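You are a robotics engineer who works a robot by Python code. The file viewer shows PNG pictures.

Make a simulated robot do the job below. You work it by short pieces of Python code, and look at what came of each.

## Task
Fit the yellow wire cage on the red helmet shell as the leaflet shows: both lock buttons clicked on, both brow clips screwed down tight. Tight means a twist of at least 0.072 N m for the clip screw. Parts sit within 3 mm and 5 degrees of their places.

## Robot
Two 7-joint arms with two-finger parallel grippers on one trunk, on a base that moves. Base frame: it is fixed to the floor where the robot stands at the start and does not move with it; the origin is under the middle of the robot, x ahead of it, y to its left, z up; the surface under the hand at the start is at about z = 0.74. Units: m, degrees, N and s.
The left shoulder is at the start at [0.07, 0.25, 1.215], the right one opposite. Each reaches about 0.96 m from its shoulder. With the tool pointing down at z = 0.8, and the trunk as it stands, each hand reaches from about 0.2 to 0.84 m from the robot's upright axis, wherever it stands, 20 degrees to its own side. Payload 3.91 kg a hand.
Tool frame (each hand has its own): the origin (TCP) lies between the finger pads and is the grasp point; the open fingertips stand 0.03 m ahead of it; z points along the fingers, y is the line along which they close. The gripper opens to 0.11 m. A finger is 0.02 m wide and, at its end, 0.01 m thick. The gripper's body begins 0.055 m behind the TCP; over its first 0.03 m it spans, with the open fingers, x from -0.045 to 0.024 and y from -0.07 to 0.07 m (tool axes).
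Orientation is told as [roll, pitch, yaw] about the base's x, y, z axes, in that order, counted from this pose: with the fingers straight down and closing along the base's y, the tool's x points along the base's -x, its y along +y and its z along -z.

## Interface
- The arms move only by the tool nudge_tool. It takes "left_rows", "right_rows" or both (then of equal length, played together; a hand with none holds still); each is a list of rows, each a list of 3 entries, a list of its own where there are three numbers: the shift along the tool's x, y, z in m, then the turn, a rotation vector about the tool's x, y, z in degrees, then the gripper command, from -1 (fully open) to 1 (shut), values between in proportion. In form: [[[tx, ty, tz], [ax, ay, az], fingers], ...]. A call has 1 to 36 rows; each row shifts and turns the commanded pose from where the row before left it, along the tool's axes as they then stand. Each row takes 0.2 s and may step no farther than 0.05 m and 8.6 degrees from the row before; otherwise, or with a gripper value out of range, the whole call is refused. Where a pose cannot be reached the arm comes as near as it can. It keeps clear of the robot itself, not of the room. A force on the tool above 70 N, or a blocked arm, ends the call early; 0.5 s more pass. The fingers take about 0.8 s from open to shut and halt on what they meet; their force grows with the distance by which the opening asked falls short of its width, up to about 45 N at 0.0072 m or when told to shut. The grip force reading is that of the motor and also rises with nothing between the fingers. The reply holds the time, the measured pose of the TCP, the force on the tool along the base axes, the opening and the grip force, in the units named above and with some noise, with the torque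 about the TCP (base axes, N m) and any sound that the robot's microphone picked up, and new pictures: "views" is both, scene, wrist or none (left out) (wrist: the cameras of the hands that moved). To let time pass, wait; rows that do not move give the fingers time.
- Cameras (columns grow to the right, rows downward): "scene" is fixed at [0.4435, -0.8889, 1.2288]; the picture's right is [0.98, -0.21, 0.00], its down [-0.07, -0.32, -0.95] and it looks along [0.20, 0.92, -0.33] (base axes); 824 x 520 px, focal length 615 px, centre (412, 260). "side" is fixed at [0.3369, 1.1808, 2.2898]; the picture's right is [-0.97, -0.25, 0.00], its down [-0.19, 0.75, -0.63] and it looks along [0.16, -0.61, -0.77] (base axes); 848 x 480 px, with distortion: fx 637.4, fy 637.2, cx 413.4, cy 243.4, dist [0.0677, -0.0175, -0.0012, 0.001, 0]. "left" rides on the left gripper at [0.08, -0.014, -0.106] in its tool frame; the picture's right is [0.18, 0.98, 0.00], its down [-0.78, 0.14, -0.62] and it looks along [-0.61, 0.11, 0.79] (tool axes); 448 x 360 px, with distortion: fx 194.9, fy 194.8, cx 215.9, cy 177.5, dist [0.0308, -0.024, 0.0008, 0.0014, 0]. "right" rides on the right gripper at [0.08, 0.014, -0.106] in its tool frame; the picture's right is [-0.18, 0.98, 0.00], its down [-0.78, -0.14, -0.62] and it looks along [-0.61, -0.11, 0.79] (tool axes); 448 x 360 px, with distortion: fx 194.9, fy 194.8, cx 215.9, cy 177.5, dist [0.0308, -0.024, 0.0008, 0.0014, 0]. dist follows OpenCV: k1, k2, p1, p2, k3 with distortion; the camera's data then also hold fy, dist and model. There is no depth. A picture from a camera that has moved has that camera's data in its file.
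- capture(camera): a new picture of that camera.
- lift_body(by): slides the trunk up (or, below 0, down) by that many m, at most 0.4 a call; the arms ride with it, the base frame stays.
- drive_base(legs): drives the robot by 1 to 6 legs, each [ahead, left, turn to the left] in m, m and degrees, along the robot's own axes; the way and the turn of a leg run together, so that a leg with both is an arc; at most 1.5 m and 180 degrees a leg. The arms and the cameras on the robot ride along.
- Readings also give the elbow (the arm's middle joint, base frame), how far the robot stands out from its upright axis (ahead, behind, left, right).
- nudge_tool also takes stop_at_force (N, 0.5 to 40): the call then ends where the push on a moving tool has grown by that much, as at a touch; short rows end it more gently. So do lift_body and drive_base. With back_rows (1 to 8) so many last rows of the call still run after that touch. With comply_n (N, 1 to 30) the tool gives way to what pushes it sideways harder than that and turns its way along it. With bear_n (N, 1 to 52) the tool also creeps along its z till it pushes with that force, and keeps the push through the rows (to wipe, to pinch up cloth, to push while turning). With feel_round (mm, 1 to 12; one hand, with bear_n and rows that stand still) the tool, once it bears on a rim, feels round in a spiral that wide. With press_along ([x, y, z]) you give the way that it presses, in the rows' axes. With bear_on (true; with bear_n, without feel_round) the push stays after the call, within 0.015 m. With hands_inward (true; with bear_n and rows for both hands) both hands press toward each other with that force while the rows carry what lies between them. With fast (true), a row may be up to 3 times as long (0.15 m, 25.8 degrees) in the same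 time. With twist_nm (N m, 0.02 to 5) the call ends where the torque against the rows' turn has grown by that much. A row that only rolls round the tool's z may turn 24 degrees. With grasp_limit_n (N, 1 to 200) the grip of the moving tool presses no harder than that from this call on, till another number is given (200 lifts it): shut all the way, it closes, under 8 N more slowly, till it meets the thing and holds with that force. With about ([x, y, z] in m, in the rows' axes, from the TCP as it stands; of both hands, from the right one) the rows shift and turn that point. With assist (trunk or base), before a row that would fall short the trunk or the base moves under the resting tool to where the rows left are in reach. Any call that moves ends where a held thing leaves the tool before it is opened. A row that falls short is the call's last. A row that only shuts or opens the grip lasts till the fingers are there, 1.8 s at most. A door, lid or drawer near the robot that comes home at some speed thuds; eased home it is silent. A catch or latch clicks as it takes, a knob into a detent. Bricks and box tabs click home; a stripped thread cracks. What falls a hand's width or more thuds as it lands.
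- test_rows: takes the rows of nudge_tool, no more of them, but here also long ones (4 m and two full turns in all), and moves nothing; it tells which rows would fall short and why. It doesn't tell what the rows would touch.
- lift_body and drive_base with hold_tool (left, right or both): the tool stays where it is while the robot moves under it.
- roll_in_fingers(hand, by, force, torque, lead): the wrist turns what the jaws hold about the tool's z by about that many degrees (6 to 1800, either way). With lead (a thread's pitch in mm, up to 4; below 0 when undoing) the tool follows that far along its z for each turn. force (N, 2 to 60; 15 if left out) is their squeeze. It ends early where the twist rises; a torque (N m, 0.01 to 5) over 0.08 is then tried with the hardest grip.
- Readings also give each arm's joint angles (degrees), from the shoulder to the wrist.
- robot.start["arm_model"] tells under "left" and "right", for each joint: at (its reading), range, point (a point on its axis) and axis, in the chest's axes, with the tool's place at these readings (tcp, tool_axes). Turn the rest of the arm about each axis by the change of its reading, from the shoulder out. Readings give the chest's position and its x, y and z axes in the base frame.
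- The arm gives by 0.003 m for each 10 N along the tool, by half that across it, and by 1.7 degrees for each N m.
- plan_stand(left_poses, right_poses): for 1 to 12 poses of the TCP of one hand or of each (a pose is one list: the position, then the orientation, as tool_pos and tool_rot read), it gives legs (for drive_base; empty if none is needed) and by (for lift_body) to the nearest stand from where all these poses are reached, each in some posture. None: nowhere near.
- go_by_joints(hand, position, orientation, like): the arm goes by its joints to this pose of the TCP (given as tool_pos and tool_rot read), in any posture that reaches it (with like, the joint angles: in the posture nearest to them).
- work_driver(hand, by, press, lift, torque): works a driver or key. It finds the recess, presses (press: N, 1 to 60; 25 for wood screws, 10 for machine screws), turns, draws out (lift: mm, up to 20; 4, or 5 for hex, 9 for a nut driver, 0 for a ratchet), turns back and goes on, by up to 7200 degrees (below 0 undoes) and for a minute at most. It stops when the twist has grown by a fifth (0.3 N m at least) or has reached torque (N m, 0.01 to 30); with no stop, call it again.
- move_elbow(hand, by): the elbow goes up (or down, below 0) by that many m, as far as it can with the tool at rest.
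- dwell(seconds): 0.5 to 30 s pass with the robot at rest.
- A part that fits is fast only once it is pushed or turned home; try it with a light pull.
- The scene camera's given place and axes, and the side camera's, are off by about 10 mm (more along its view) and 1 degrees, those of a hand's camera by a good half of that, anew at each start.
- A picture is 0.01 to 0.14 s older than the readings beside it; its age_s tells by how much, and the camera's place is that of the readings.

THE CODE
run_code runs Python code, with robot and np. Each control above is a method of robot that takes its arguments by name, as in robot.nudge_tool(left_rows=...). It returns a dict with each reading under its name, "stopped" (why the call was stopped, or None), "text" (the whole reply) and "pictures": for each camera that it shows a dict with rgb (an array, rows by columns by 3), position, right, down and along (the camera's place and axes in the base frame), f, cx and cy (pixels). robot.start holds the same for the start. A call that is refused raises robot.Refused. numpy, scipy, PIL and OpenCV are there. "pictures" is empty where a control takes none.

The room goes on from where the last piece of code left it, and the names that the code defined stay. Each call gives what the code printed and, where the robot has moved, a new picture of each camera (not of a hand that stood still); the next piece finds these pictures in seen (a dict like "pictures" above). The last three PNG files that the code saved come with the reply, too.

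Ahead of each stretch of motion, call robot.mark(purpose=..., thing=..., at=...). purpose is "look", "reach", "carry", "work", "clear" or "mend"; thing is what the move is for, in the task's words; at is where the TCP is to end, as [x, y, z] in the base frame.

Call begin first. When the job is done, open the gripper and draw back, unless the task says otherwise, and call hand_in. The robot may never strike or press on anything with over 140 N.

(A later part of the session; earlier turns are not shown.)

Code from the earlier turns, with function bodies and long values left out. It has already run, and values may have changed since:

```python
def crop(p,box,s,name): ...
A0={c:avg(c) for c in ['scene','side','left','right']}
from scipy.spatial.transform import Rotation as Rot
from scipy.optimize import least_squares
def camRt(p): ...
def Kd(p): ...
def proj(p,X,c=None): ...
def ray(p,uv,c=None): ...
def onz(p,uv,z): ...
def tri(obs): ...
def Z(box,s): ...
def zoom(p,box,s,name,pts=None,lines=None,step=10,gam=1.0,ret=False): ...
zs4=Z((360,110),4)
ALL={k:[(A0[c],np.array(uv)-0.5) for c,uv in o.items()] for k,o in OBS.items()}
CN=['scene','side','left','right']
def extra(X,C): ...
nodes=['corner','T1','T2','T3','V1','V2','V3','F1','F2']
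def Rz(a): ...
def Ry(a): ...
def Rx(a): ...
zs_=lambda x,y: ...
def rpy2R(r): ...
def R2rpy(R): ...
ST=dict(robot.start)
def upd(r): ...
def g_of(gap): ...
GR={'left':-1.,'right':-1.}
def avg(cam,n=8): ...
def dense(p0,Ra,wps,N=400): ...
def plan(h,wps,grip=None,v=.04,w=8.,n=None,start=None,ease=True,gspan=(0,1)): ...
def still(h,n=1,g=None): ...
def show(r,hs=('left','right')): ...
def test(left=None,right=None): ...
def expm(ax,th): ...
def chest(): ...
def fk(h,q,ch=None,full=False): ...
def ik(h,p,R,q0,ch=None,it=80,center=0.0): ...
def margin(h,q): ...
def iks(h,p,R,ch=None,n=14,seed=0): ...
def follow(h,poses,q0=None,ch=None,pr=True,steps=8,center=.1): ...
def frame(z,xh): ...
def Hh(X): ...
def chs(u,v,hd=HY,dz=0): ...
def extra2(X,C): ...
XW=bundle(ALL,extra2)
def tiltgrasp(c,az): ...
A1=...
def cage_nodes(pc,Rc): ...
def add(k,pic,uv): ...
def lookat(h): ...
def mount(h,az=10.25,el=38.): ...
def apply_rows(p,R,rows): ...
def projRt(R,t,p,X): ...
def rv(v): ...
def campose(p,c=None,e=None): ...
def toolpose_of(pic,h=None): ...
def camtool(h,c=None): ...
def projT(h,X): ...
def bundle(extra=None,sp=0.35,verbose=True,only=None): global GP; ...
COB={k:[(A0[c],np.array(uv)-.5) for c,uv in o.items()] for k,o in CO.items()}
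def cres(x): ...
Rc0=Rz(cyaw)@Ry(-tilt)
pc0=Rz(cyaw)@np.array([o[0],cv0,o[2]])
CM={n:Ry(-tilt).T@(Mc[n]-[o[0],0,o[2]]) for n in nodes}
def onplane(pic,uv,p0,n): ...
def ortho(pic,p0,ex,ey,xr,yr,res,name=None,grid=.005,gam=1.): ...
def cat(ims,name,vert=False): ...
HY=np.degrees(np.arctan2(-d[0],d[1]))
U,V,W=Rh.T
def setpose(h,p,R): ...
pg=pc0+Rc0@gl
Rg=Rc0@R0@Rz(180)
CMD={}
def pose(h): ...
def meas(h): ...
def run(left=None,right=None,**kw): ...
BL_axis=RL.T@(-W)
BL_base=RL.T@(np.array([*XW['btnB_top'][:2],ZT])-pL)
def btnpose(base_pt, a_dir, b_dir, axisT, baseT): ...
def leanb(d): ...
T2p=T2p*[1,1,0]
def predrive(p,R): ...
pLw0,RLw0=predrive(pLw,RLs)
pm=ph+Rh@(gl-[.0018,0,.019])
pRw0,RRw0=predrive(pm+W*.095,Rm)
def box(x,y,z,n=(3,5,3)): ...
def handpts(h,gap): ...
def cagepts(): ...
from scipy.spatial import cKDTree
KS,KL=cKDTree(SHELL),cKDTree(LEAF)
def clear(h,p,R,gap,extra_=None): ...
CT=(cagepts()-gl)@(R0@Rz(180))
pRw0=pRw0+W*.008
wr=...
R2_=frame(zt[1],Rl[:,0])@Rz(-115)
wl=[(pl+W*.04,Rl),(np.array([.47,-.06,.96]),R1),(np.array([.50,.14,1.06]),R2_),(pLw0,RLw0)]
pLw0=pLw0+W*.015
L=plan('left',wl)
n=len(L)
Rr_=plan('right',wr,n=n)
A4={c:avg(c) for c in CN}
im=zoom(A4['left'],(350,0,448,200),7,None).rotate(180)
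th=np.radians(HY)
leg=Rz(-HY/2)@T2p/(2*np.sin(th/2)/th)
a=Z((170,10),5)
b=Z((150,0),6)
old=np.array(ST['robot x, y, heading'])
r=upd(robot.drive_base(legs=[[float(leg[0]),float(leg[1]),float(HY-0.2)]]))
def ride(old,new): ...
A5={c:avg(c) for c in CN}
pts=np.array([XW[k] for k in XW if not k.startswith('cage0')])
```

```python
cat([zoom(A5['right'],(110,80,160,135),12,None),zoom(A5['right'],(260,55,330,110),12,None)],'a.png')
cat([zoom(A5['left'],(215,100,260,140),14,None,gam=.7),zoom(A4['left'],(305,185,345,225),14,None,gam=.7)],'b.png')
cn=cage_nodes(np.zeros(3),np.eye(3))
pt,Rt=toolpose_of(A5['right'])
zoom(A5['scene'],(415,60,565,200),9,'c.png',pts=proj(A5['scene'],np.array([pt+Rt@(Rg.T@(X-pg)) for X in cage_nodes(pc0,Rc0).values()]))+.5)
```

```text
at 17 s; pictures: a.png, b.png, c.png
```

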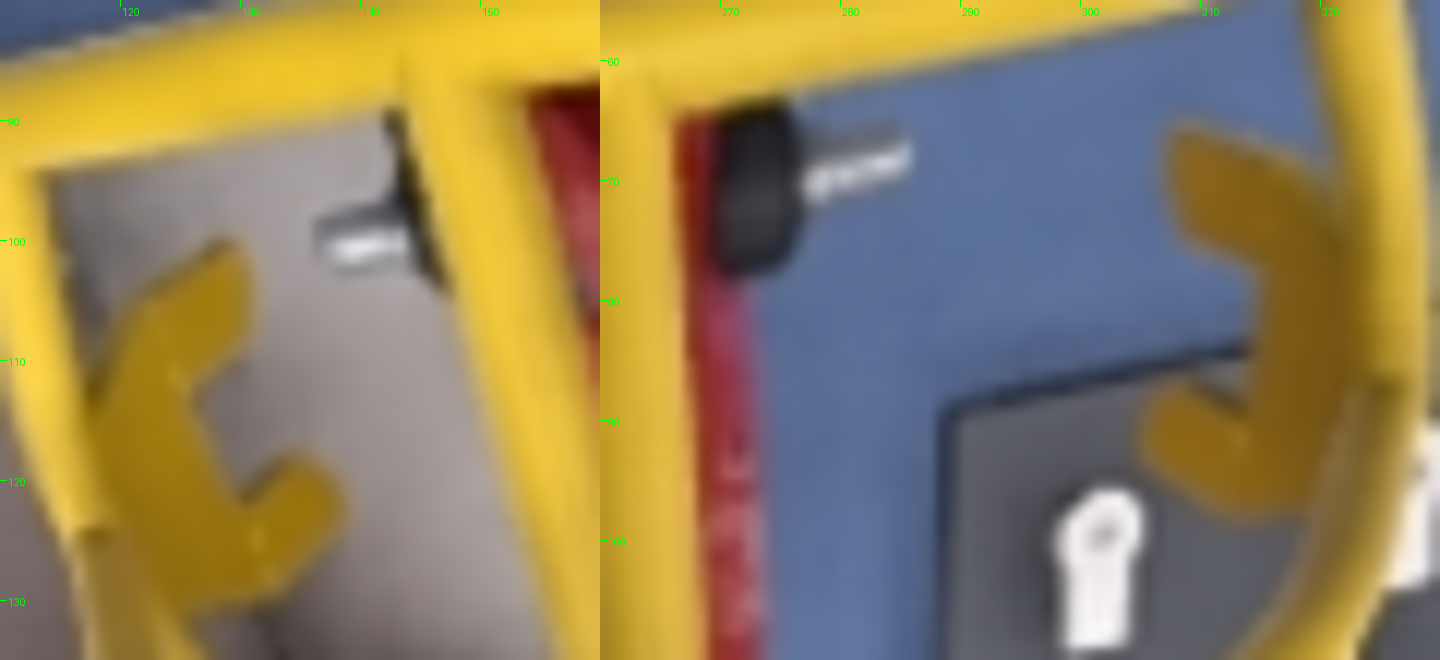

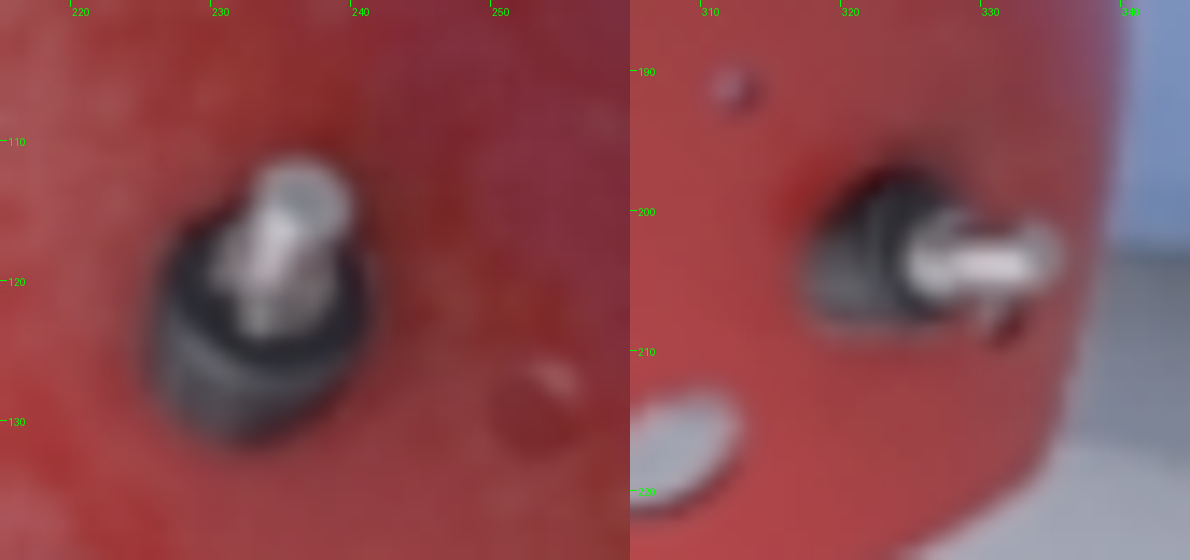

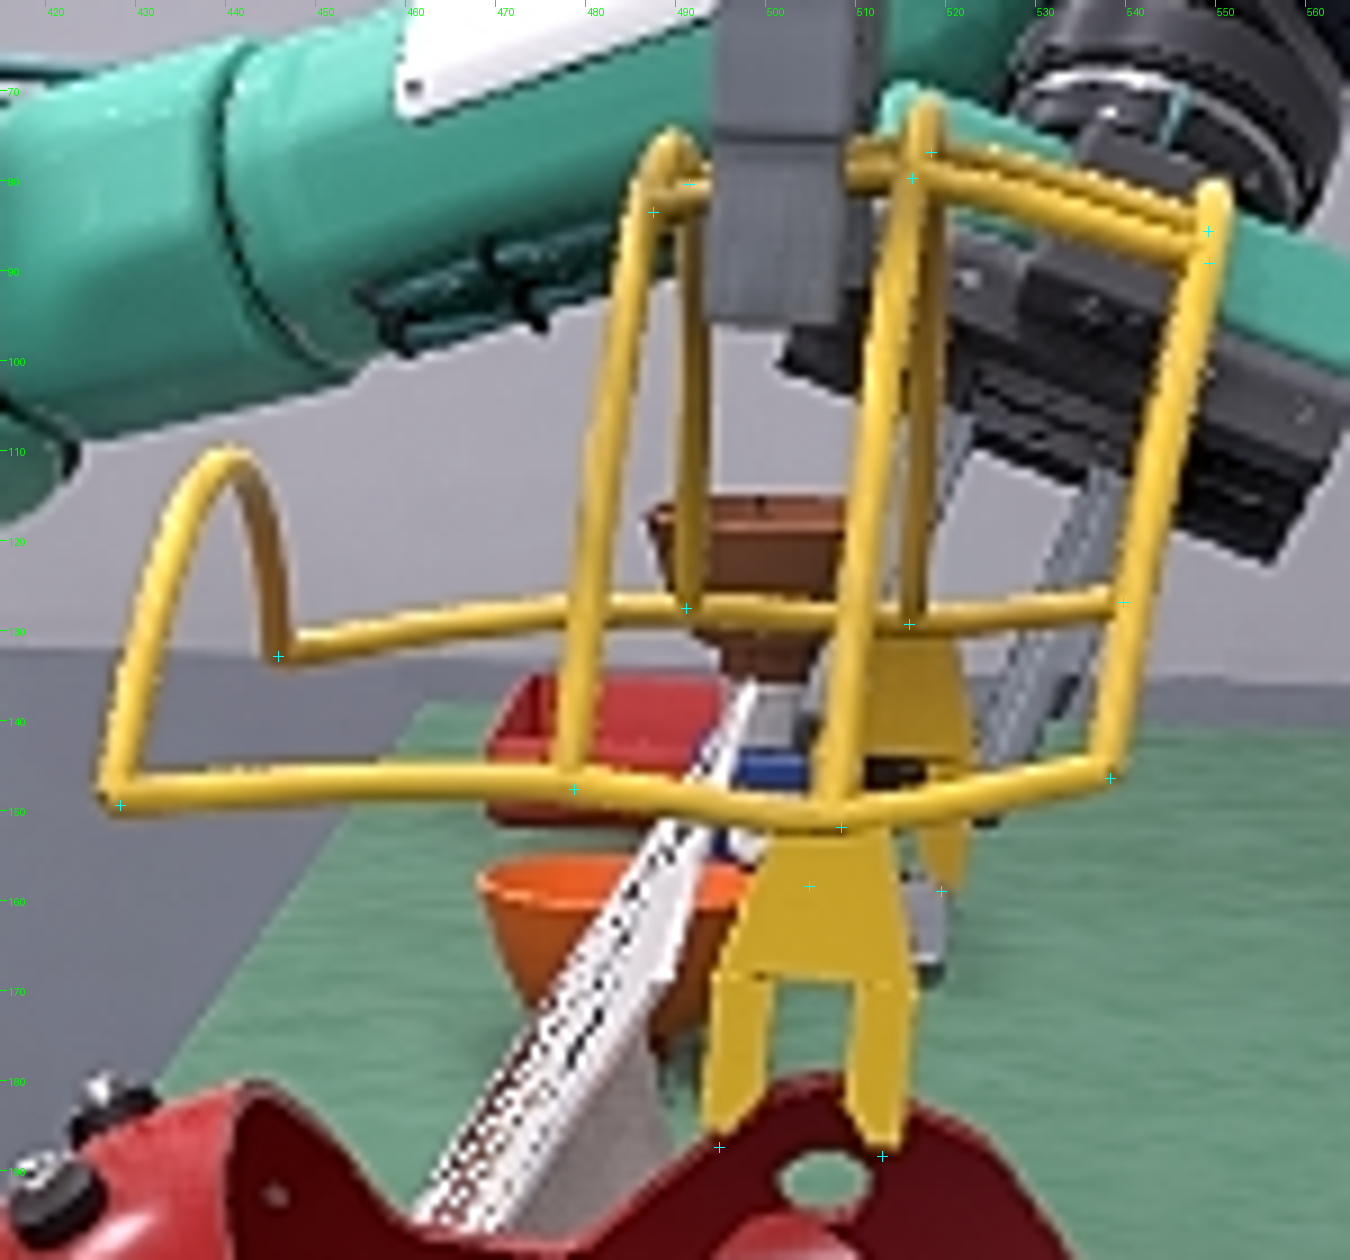

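```python
a=Z((100,0),4); b=Z((80,20),5)
ALL['studL_tip']=[o_ for o_ in ALL['studL_tip'] if o_[0] is not A4['left']]
add('studL_tip',A4['left'],(305+(1036-630)/14,185+252/14)); add('studL_tip',A5['left'],(215+302/14,100+202/14))
add('studL_tip',A5['right'],(110+322/12,80+243/12)); add('studR_tip',A5['right'],(260+(908-600)/12,55+152/12))
for k,uv in dict(tray_far_right=(1044,346),tray_near_right=(1450,263),tray_near_left=(1390,505),clipB_hole=(1107,395),pinA=(1217,498),postR=(808,734),postL=(626,763)).items(): add(k,A5['right'],b(*uv))
add('plate_bl',A5['right'],b(334,114)); add('plate_bl',A5['left'],a(937,96))
add('pscrew_bl',A5['right'],b(378,145)); add('pscrew_bl',A5['left'],a(871,127)); add('pscrew_bl',A0['scene'],zs4(677,812))
add('pscrew_br',A5['right'],b(889,18)); add('pscrew_br',A0['scene'],Z((430,345),6)(588,200))
add('postL',A5['left'],a(149,537))
for k in ('screwA','screwB'): ALL[k]=[o_ for o_ in ALL[k] if o_[0] is not A0['right']]
def extra(X,C):
    z=[X[k][2] for k in ['tray_far_right','tray_far_left','tray_near_left','tray_near_right']]
    z2=[X[k][2] for k in ['plate_nl','plate_fl','plate_bl']]; z3=[X[k][2] for k in ['pscrew_nl','pscrew_fl','pscrew_bl','pscrew_br']]
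    return [(a_-np.mean(zz))/.0003 for zz in (z,z2,z3) for a_ in zz]+[(X[p_][2]-X[q_][2])/.0004 for p_,q_ in (('screwA','screwB'),('clipA_hole','clipB_hole'),('studL_tip','studR_tip'),('postL','postR'))]
bundle(extra,only=['stud','post','screw','plate'])
ph=(XW['studR_tip']+XW['studL_tip'])/2; d=XW['studL_tip']-XW['studR_tip']; HY=np.degrees(np.arctan2(-d[0],d[1])); Rh=Rz(HY); U,V,W=Rh.T; print(ph,HY,np.linalg.norm(d))
for k in ('postL','postR','plate_nl','plate_fl','plate_bl','pscrew_nl','pscrew_fl','pscrew_bl','pscrew_br'): print(k,Hh(XW[k]))
# held cage
z9=Z((415,60),9); z4=Z((60,20),4)
HO={'V1L':[('right',b(514,862))],'V1R':[('right',b(928,808)),('scene',z9(652,207))],'V2L':[('right',b(431,683))],'V2R':[('right',b(930,597)),('scene',z9(912,175))],'V3L':[('right',b(337,316))],'V3R':[('right',b(903,196)),('scene',z9(1205,256))],
'T3L':[('right',b(143,354)),('scene',z9(1122,602))],'T3R':[('right',b(1210,128)),('scene',z9(1107,768))],'T2R':[('scene',z9(836,818))],'T2L':[('scene',z9(912,622))],'T1R':[('scene',z9(570,778))],'T1L':[('scene',z9(690,607))],'cornerR':[('scene',z9(116,795))],'cornerL':[('scene',z9(281,650)),('right',b(482,868))],
'F1R':[('scene',z9(716,1133))],'F2R':[('scene',z9(888,1147))],'S1R':[('scene',z9(774,980)),('right',(260+(1247-600)/12,55+418/12))],'S2R':[('scene',z9(856,985)),('right',(260+(1257-600)/12,55+266/12))],
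'S1L':[('right',(110+240/12,80+505/12))],'S2L':[('right',(110+190/12,80+398/12)),('left',a(437,797))]}
CM['S1']=np.array([-.0043,.1084,.0245]); CM['S2']=np.array([.0077,.1084,.0245]); nodes2=nodes+['S1','S2']
a6=Z((60,0),6)
COB['S1L']=[(A1['left'],np.array(a6(242,250))-.5)]; COB['S2L']=[(A1['left'],np.array(a6(160,238))-.5)]; COB['S1R']=[];COB['S2R']=[]
pt5,Rt5=toolpose_of(A5['right'])
def cres2(x):
    M=dict(zip(nodes2,x[12:].reshape(-1,3))); r=[]
    Ra=Rc0@rv(x[:3]); pa=pc0+x[3:6]; Rb_=Rt5@(Rg.T@Rc0)@rv(x[6:9]); pb_=pt5+Rt5@(Rg.T@(pc0-pg))+x[9:12]
    for n in nodes2:
        for s_,sg in (('L',1),('R',-1)):
            m=M[n]*[1,sg,1]
            for p_,uv in COB[n+s_]: r.append(proj(p_,pa+Ra@m)-uv)
            for c,uv in HO.get(n+s_,[]): r.append(proj(A5[c],pb_+Rb_@m)-np.array(uv)+.5)
    r.append(np.array([M['F1'][2],M['F2'][2],M['S1'][0]+M['S2'][0],M['S1'][1]-M['S2'][1]])/.0001)
    return np.concatenate(r)
s2=least_squares(cres2,np.concatenate([np.zeros(12)]+[CM[n] for n in nodes2]),loss='soft_l1',f_scale=.5,x_scale=.01); x=s2.x
print(np.abs(s2.fun).max(),s2.fun.std()); CM2=dict(zip(nodes2,x[12:].reshape(-1,3)))
for n in nodes2: print(n,CM2[n])
RcT=(Rg.T@Rc0)@rv(x[6:9]); pcT=Rg.T@(pc0-pg)+Rt5.T@x[9:12]; print(pcT,np.degrees(x[6:9]),np.degrees(x[:3]))
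pc5,Rc5=pt5+Rt5@pcT,Rt5@RcT
print('brow apex',Rc5.T@(onplane(A5['scene'],z9(232,460),pc5,Rc5[:,1])-pc5))
print('cage now',Hh(pc5),Rot.from_matrix(Rh.T@Rc5).as_rotvec(degrees=True))
cat([ortho(A0['scene'],ph,U,W,(-.16,-.08),(.02,.09),.0001),ortho(A5['scene'],pc5-Rc5[:,1]*.108,Rc5[:,0],Rc5[:,2],(-.03,.03),(-.01,.06),.0001)],'a.png')
```

```text
scene [-0.94  0.28 -0.11] [ 4.3 -1.3 -8.1] sd [0.07 0.07 0.06] [1.1 1.1 1.2]
side [-0.58 -0.66 -0.03] [ 8.5 -1.6  5. ] sd [0.1  0.11 0.1 ] [3.6 3.4 3.8]
left [-0.04  0.02  0.14] [-1.1  0.   2.6] sd [0.08 0.08 0.06] [0.2 0.4 0.6]
right [-0.39  0.21  0.15] [-3.2 -2.2 -5.5] sd [0.08 0.07 0.06] [0.2 0.4 0.6]
GP [ 0.0237  0.0249  0.0453 -0.0645  0.0096  0.0007  0.0297]
 e left [0.03 0.04 0.03] [-0.7  0.5  0.3]
 e right [-0.01 -0.01 -0.12] [0.1 0.1 0.5]
 e left [ 0.04 -0.07 -0.07] [0.  0.6 0.3]
 e right [-0.04 -0.02  0.2 ] [ 0.1 -0.7 -0.2]
 e right [-0.03  0.11 -0.06] [-0.1  0.3 -0.6]
 e left [ 0.02 -0.02  0.07] [ 0.1  0.  -0.1]
 e right [-0.07 -0.08 -0.03] [ 0.5 -1.1 -0.5]
 e left [ 0.   -0.01 -0.  ] [-0.   0.1  0.1]
plate_nl [ 0.5531 -0.0605  0.7492] [0.5 0.6 0.7] [-0.2 -0.3 -0.3 -0.   0.3  0.1  0.3  0.   0.5 -0.2]
plate_fl [0.6567 0.1873 0.7492] [0.6 0.7 0.8] [ 0.2 -0.2  0.1  0.3 -0.   0.1  0.  -0.3]
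pscrew_nl [ 0.5739 -0.052   0.7519] [0.5 0.6 0.7] [ 0.2  0.1  0.   0.  -0.2  0.2 -0.3  0.1 -0.5 -0.1]
pscrew_fl [0.6654 0.1654 0.7521] [0.6 0.7 0.8] [ 0.2  0.2 -0.3 -0.3 -0.2 -0.1 -0.1 -0.2  0.2 -0. ]
screwA [ 0.4658 -0.2635  0.7624] [0.5 0.6 0.7] [0.4 0.1 0.4 0.1 0.1 0.1]
screwB [ 0.5303 -0.2901  0.7623] [0.5 0.6 0.7] [ 0.2 -0.2 -0.6 -0.2  0.1 -0.3 -0.1  0.3]
postR [0.6551 0.006  1.0121] [0.5 0.5 0.6] [-0.1  0.3  0.1  0.1  0.2 -0.5 -0.2 -0.1]
postL [0.6811 0.0667 1.012 ] [0.5 0.5 0.6] [-0.1 -0.   0.6  0.1  0.3 -0.3  0.2 -0.1 -0.1  0.  -0.   0.1]
studR_tip [ 0.742  -0.1248  0.9601] [0.5 0.7 0.6] [-0.1  0.  -1.2  0.1  0.1  0.  -0.7 -0. ]
studL_tip [0.8356 0.0946 0.9602] [0.6 0.6 0.6] [ 0.3  0.2  0.   0.3  0.   0.1 -0.1 -0.   0.4 -0.4]
plate_bl [0.903  0.0822 0.7492] [0.7 0.8 0.8] [-0.2  0.1 -0.   0.1]
pscrew_bl [0.8825 0.0727 0.7521] [0.7 0.8 0.8] [ 0.2  0.1  0.1 -0.1  0.   0.1]
pscrew_br [ 0.7907 -0.1438  0.7518] [0.7 0.8 0.8] [ 0.2 -0.1 -0.1 -0.4]
[ 0.7888 -0.0151  0.9601] -23.101092181465766 0.23856077253526323
postL [-0.1312  0.0329  0.0519]
postR [-0.1312 -0.0331  0.052 ]
plate_nl [-0.199  -0.1343 -0.2109]
plate_fl [-0.2009  0.1344 -0.2109]
plate_bl [ 0.0669  0.1343 -0.211 ]
pscrew_nl [-0.1832 -0.1183 -0.2082]
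pscrew_fl [-0.1843  0.1176 -0.208 ]
pscrew_bl [ 0.0517  0.1175 -0.208 ]
pscrew_br [ 0.0523 -0.1176 -0.2083]
3.4278366615461096 0.571876045887059
corner [-0.1111  0.0813  0.0411]
T1 [-0.0388  0.1     0.0507]
T2 [0.0015 0.1085 0.0487]
T3 [0.0389 0.0961 0.0561]
V1 [-0.038   0.0344  0.1294]
V2 [0.0017 0.0343 0.1355]
V3 [0.0472 0.0341 0.125 ]
F1 [-0.0131  0.1083  0.    ]
F2 [ 0.0116  0.1086 -0.    ]
S1 [-0.0061  0.1072  0.0234]
S2 [0.0061 0.1072 0.0232]
[0.0158 0.0004 0.1427] [-0.2351  0.9825 -0.1712] [-0.1838  1.0015  0.0937]
brow apex [-0.108  -0.      0.0838]
cage now [ 0.0034 -0.014   0.083 ] [-0.3059  1.1605 -1.1273]
at 17 s; pictures: a.png
```

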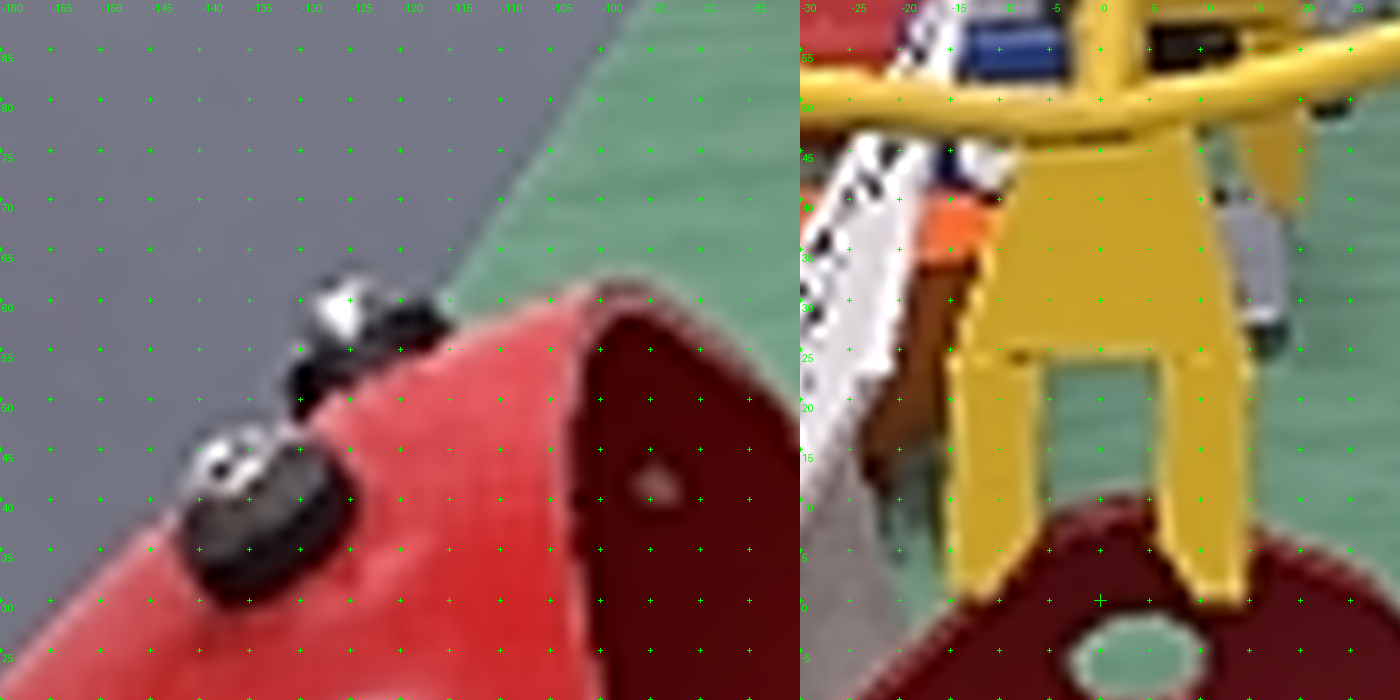

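```python
def fuse(h,pic):
    # best estimate of the actual tool pose now
    return toolpose_of(pic)
def rebase(h,pic): 
    pt,Rt=toolpose_of(pic); pm_,Rm_=meas(h); CMD[h]=(pt,Rt)
def cagetool(w,u=0,v=0,pitch=0):
    Rc=Rh@Ry(pitch); pc=ph+Rh@[u,v,w]; Rt=Rc@RcT.T; return pc-Rt@pcT,Rt
rebase('right',A5['right']); rebase('left',A5['left'])
pR1,RR1=cagetool(.016)
pLs,RLs=btnpose(ph+V*.111,-V,leanb(20),BL_axis,BL_base)
pL1=pLs+V*.031-leanb(20)*.024
wr=[(cagetool(.05)[0],RR1),(pR1,RR1)]
n=7
Rr_=plan('right',wr,n=n); L=plan('left',[(pL1,RLs)],n=n)
for i in (2,4,7):
    PL=clear('left',*apply_rows(*CMD['left'],L[:i]),.024); PR=clear('right',*apply_rows(*CMD['right'],Rr_[:i]),.074,CT)
    print(np.round([cKDTree(PL).query(PR)[0].min(),KS.query(PL)[0].min(),KL.query(PL)[0].min()],3))
print('final',KL.query(clear('left',pLs,RLs,.024))[0].min())
r=robot.test_rows(left_rows=L,right_rows=Rr_); print(r['text'])
if 'every row' in r['text']:
    robot.mark(purpose='carry',thing='yellow wire cage',at=pR1.tolist())
    r=run(L,Rr_)
    A6={c:avg(c) for c in CN}
    pts=np.array([XW[k] for k in XW if not k.startswith('cage0')])
    zoom(A6['left'],(130,40,330,220),7,'a.png',pts=proj(A6['left'],pts)+.5,gam=.8)
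    zoom(A6['right'],(80,20,400,230),5,'b.png',pts=proj(A6['right'],pts)+.5)
    ortho(A6['scene'],ph-V*.108,U,W,(-.04,.04),(-.02,.07),.0001,'c.png')
    for h in CMD: pt,Rt=toolpose_of(A6[h]); print(h,CMD[h][0],R2rpy(CMD[h][1]),pt,R2rpy(Rt))
```

```text
[0.066 0.073 0.042]
[0.05  0.058 0.027]
[0.037 0.046 0.024]
final 0.016068686318812524
every row is in reach
t 19.3 stopped: None
  left [0.8673, 0.1363, 0.9978] [-24.1, -32.1, -99.5] F [-1.6, -0.2, -0.3] T [0.02, 0.0, 0.0] gap 0.0241 gf 45.2 q [62.9, 41.5, -54.1, 78.1, -74.0, 97.4, 132.0]
  right [0.7708, -0.0067, 1.1202] [-0.2, 1.0, 157.1] F [-0.2, 0.5, -3.2] T [0.0, 0.0, -0.02] gap 0.0736 gf 44.7 q [96.4, 6.2, -84.0, 77.9, -86.5, 97.1, 71.1]
  | left joints allow a turn about the tool's z of: [300.0, -40.0]
  | right joints allow a turn about the tool's z of: [100.0, -240.0]
   left meas-cmd mm [-1.1 -0.3 -0. ] deg [ 0.25  0.02 -0.04]
   right meas-cmd mm [-1.1  1.5  1.6] deg [-0.04 -0.    0.03]
left [0.8684 0.1366 0.9978] [-24.0258 -32.3466 -99.5041] [0.8667 0.1374 0.9987] [-24.0222 -32.0963 -99.4869]
right [ 0.7719 -0.0082  1.1186] [ -0.2337   0.9828 157.0681] [ 0.7718 -0.0053  1.1192] [ -0.2178   1.147  156.9562]
at 19 s; pictures: scene, right, left, side, a.png, b.png, c.png
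```

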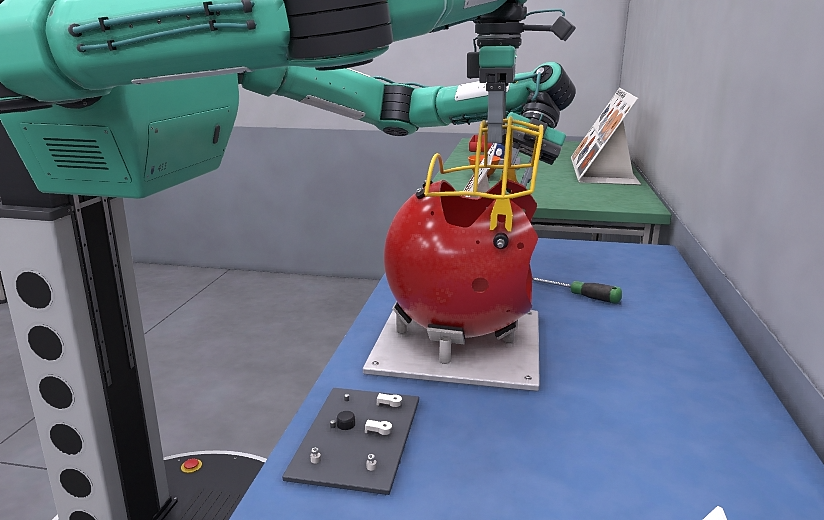

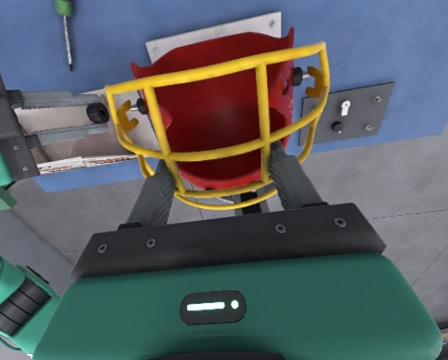

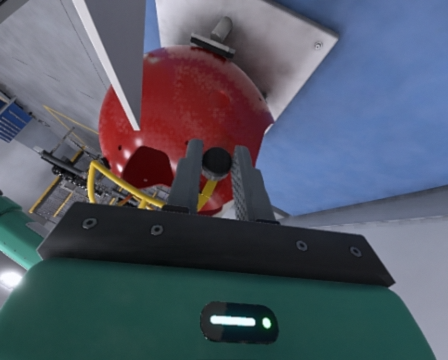

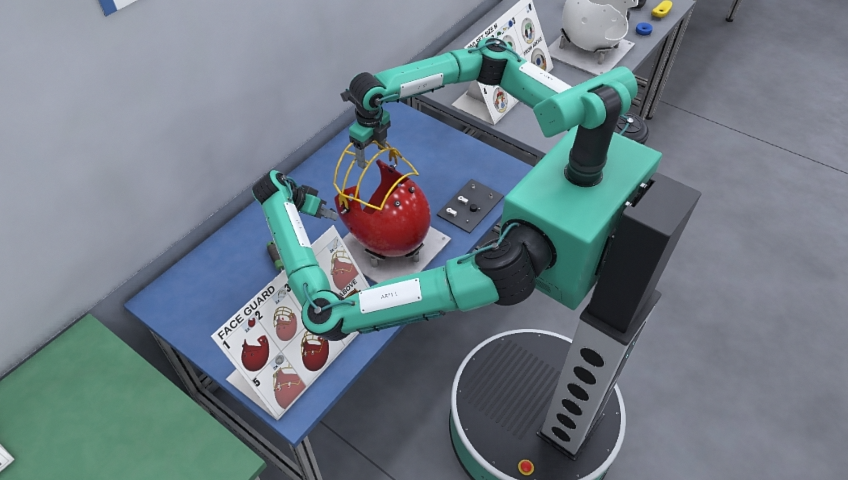

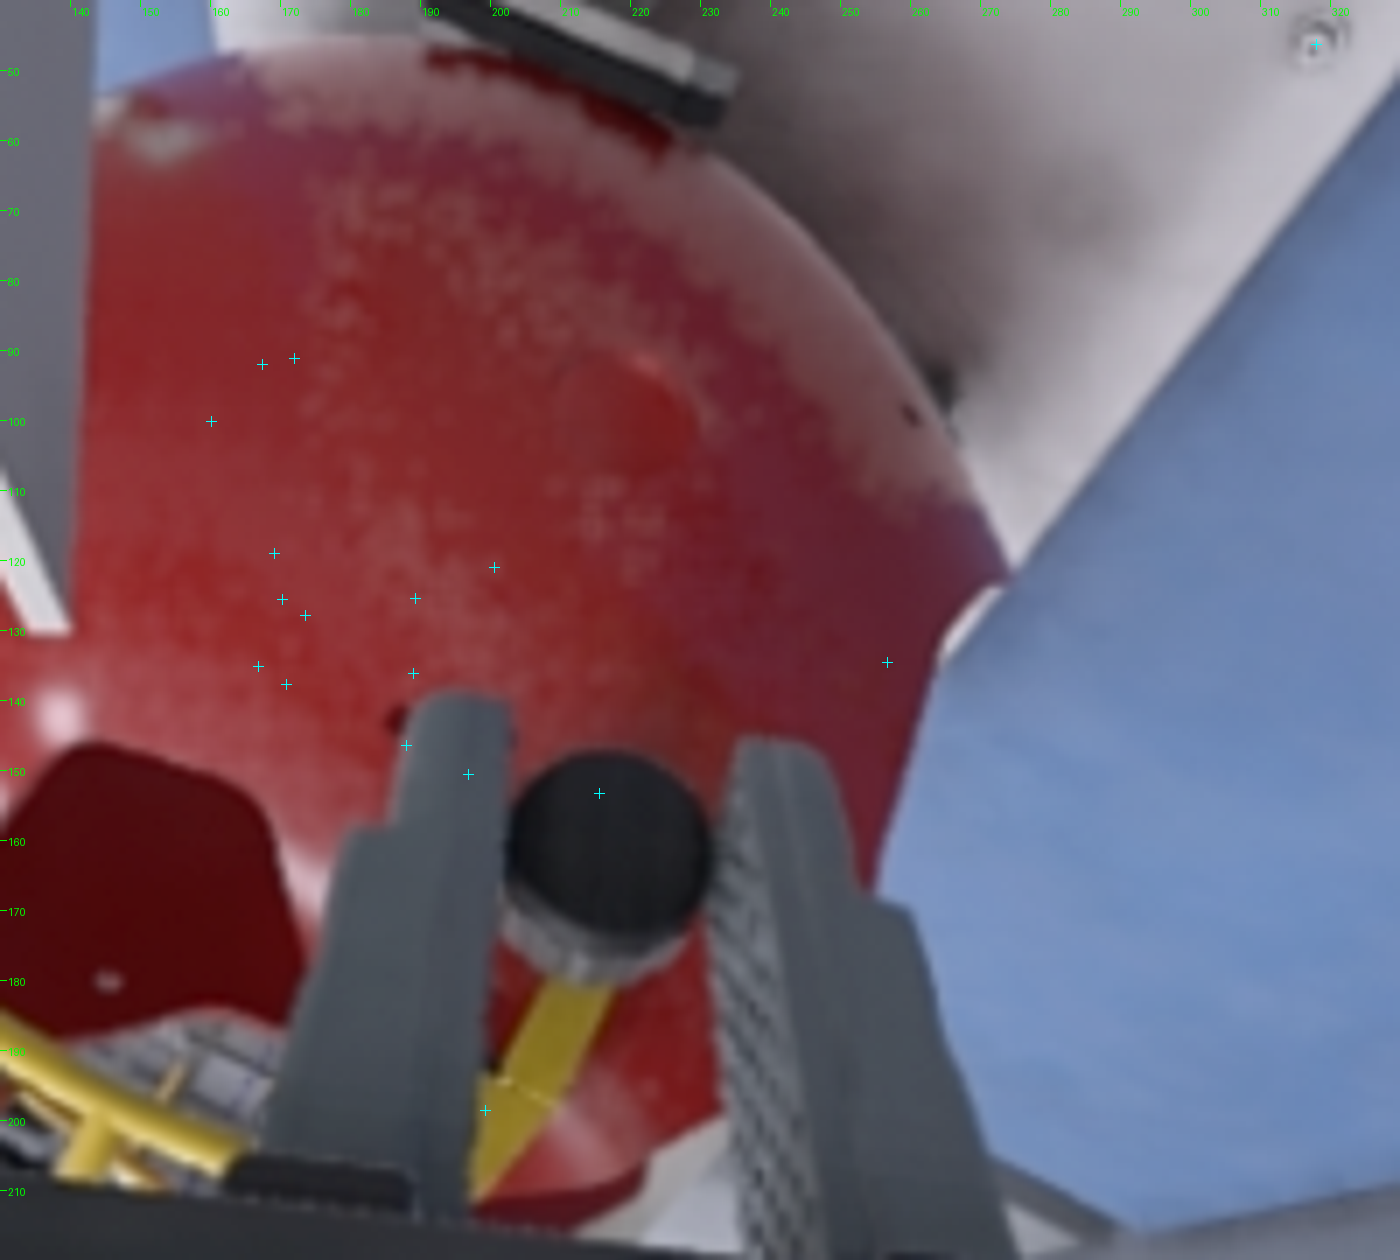

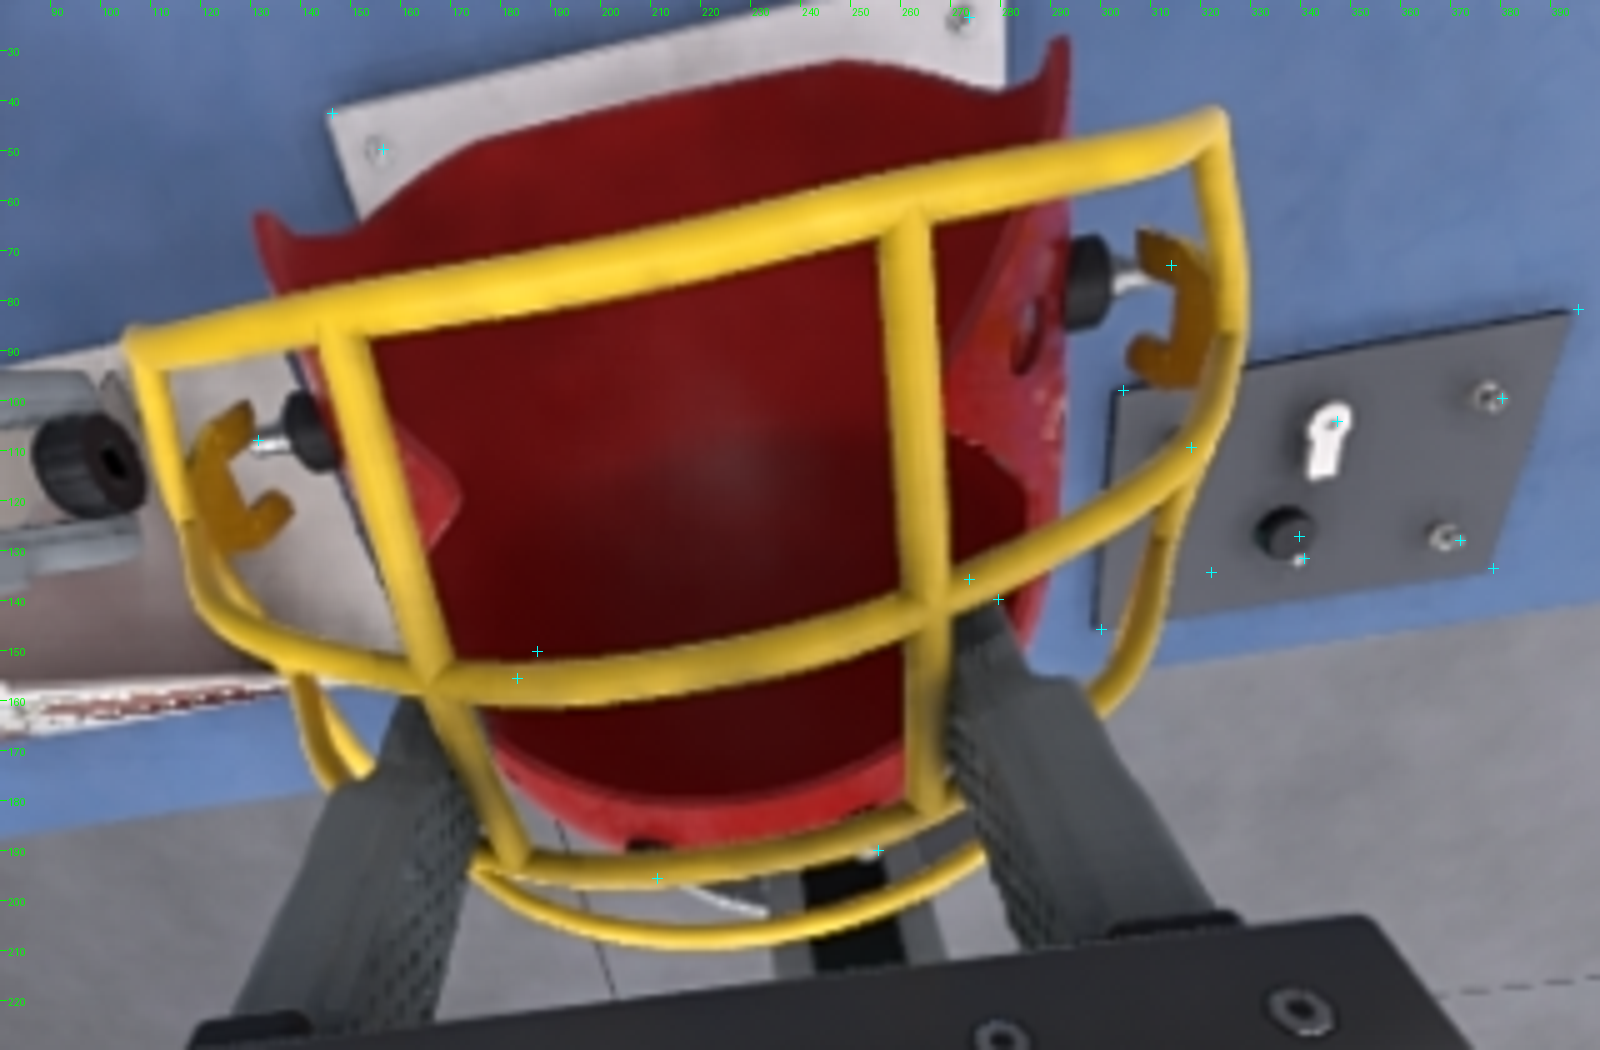

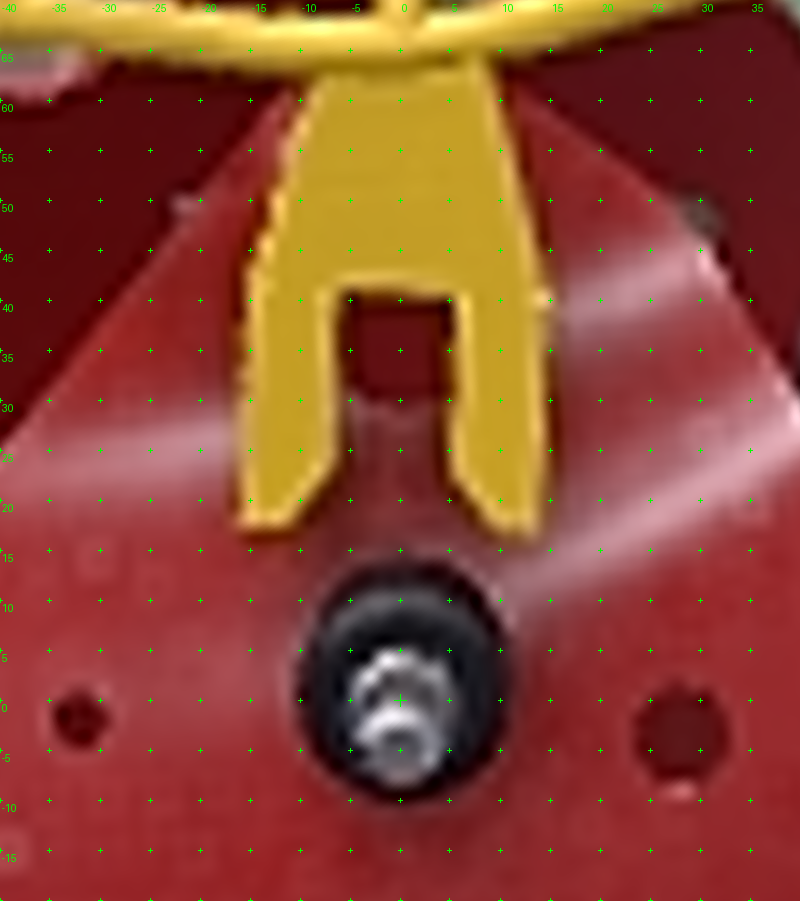

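```python
b=Z((80,20),5)
for k,uv in dict(tray_far_right=(1113,391),tray_near_right=(1571,311),tray_near_left=(1487,571),tray_far_left=(1094,628),clipA_hole=(1331,423),pinA=(1298,560),plate_bl=(327,112),pscrew_bl=(380,152),pscrew_br=(961,20),btnA_top=(1290,540)).items(): add(k,A6['right'],b(*uv))
add('pscrew_bl',A6['left'],Z((130,40),7)(1313,45))
bundle(extra,only=['stud'])
pt,Rt=toolpose_of(A6['right']); pc6,Rc6=pt+Rt@pcT,Rt@RcT
print('cage now',Hh(pc6),Rot.from_matrix(Rh.T@Rc6).as_rotvec(degrees=True))
o_=pc6-Rc6[:,2]*.017
ims=[ortho(A6['right'],o_,sg*Rc6[:,1],Rc6[:,0],(.085,.135),(-.02,.02),.00006) for sg in (1,-1)]
ims2=[ortho(A6['right'],pc6,sg*Rc6[:,1],Rc6[:,0],(.085,.135),(-.02,.02),.00006) for sg in (1,-1)]
cat(ims,'a.png',True); cat(ims2,'b.png',True)
```

```text
scene [-0.94  0.27 -0.12] [ 4.5 -1.4 -8.2] sd [0.07 0.07 0.06] [1.1 1.1 1.2]
side [-0.59 -0.67 -0.04] [ 8.8 -1.7  4. ] sd [0.1 0.1 0.1] [3.6 3.4 3.7]
left [-0.04  0.04  0.15] [-1.2  0.   2.3] sd [0.08 0.08 0.06] [0.2 0.4 0.6]
right [-0.39  0.24  0.14] [-3.2 -2.1 -5.8] sd [0.07 0.07 0.06] [0.2 0.4 0.6]
GP [ 0.0237  0.0249  0.0454 -0.0646  0.0096  0.0007  0.0297]
 e left [0.04 0.03 0.03] [-0.7  0.7  0.4]
 e right [-0.02 -0.02 -0.14] [0.2 0.1 0.6]
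 e left [ 0.05 -0.07 -0.05] [0.1 0.8 0.3]
 e right [-0.02 -0.02  0.18] [ 0.2 -0.6 -0.2]
 e right [-0.    0.1  -0.08] [-0.1  0.5 -0.7]
 e right [-0.1   0.04  0.08] [-0.3 -0.9  0.2]
 e left [ 0.02 -0.02  0.07] [ 0.1  0.1 -0.1]
 e right [-0.04 -0.08 -0.05] [ 0.5 -0.9 -0.5]
 e left [-0.   -0.01 -0.01] [-0.   0.1  0.1]
 e left [ 0.01 -0.01  0.01] [ 0.1  0.1 -0. ]
studR_tip [ 0.7421 -0.1246  0.9602] [0.5 0.7 0.6] [-0.1 -0.  -1.2  0.1  0.1  0.  -0.7 -0. ]
studL_tip [0.8357 0.0949 0.9603] [0.5 0.6 0.6] [ 0.3  0.2  0.   0.3  0.   0.1 -0.1 -0.1  0.4 -0.4]
cage now [-0.0007  0.001   0.0168] [-0.124  -0.1631 -0.0339]
at 19 s; pictures: a.png, b.png
```

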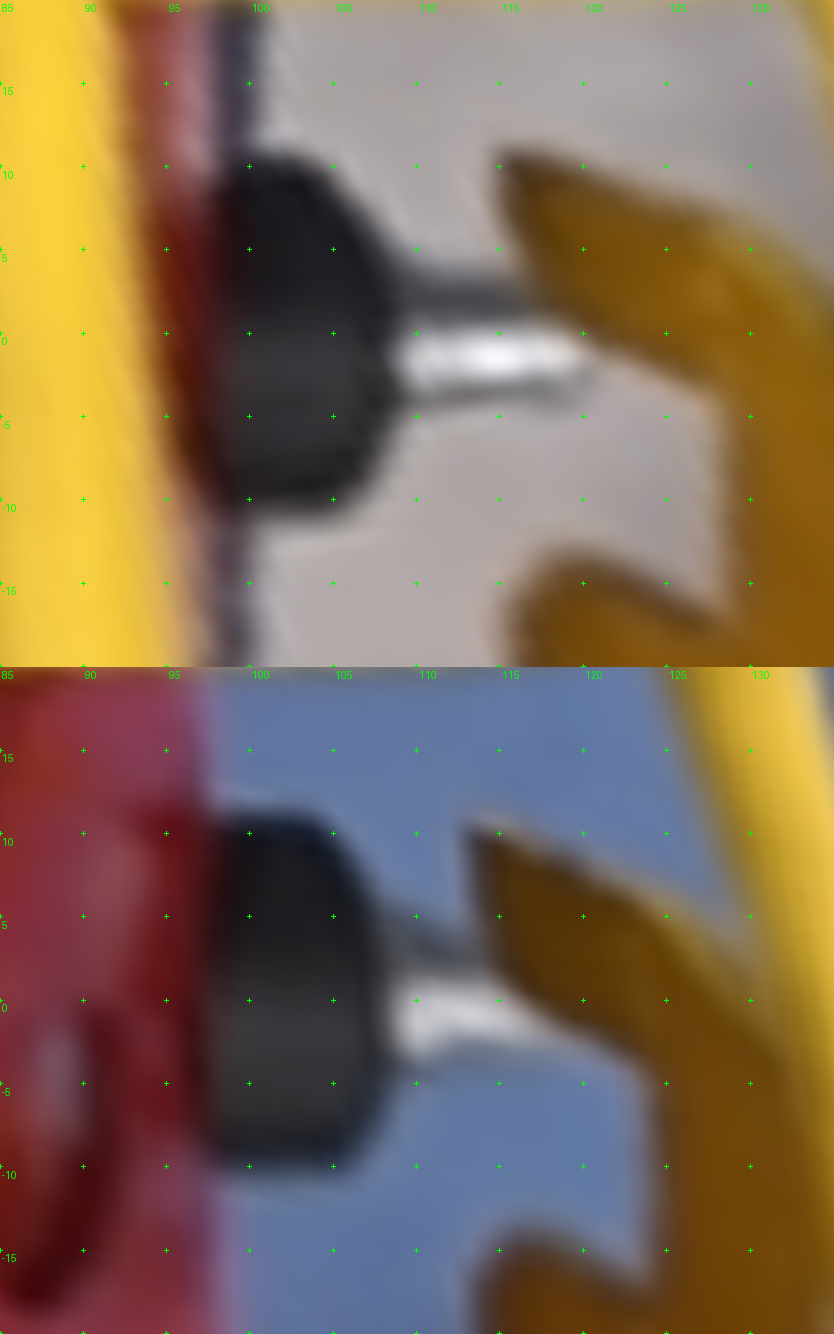

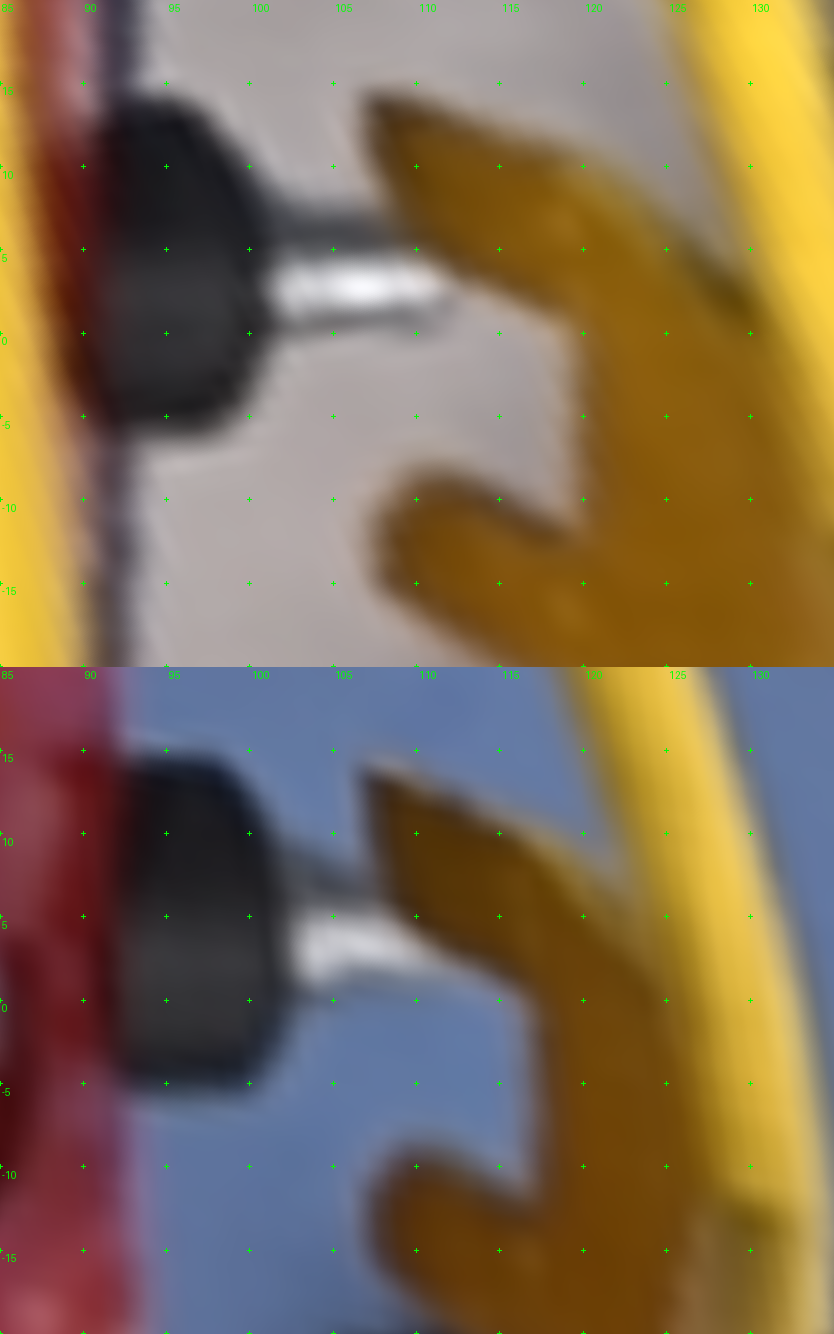

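```python
def rel(h,steps,g=None):
    # steps: list of (world shift, world rotvec deg about pivot, pivot or None)
    p,R=CMD[h]; rows=[]
    for st in steps:
        d=np.array(st[0],float); dR=rv(np.radians(st[1])) if len(st)>1 else np.eye(3)
        pn=p+d
        if len(st)>2: pn=st[2]+dR@(p-st[2])+d
        Rn=dR@R
        rows.append([(R.T@(pn-p)).tolist(),np.degrees(Rot.from_matrix(R.T@Rn).as_rotvec()).tolist(),GR[h] if g is None else g]); p,R=pn,Rn
    return rows
piv=pc6+W*.0185
steps=[(U*.0006-V*.0007-W*.002,-V*.6,piv)]+[(-W*.005,)]*5+[(-W*.003,),(-W*.002,)]+[(-W*.001,)]*6
Rr_=rel('right',steps)
robot.mark(purpose='carry',thing='yellow wire cage',at=(CMD['right'][0]-W*.035).tolist())
r=run(None,Rr_,stop_at_force=3)
A7={c:avg(c) for c in CN}
zoom(A7['right'],(80,20,400,230),5,'b.png')
cat([ortho(A7['scene'],ph-V*.108,U,W,(-.04,.04),(-.03,.05),.0001),ortho(A7['scene'],ph,U,W,(-.16,-.08),(.01,.09),.0001)],'c.png')
pt,Rt=toolpose_of(A7['right']); print('cage now',Hh(pt+Rt@pcT),Rot.from_matrix(Rh.T@Rt@RcT).as_rotvec(degrees=True))
print(ST['left_tool_pos'],ST['chest position'])
```

```text
t 22.6 stopped: stopped in row 14 (right hand): the force on the tool changed by as much as was asked; the commanded pose now lies on the row's line, as far along as the tool got
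  right [0.7725, -0.0084, 1.0837] [-0.2, 1.4, 157.1] F [-1.2, 0.2, -1.5] T [0.04, 0.08, 0.09] gap 0.0736 gf 44.9 q [93.7, 6.7, -85.8, 79.3, -88.7, 94.4, 71.4]
  | right joints allow a turn about the tool's z of: [100.0, -240.0]
  | stopped in row 14 (right hand): the force on the tool changed by as much as was asked; the commanded pose now lies on the row's line, as far along as the tool got
   right meas-cmd mm [1.5 0.1 3.3] deg [0.04 0.18 0.03]
   (cmd reset)
cage now [-0.0008  0.0009 -0.0196] [-0.0345 -0.376   0.1956]
[0.8673, 0.1363, 0.9977] [0.1929, 0.1748, 1.2139]
at 23 s; pictures: scene, right, side, b.png, c.png
```

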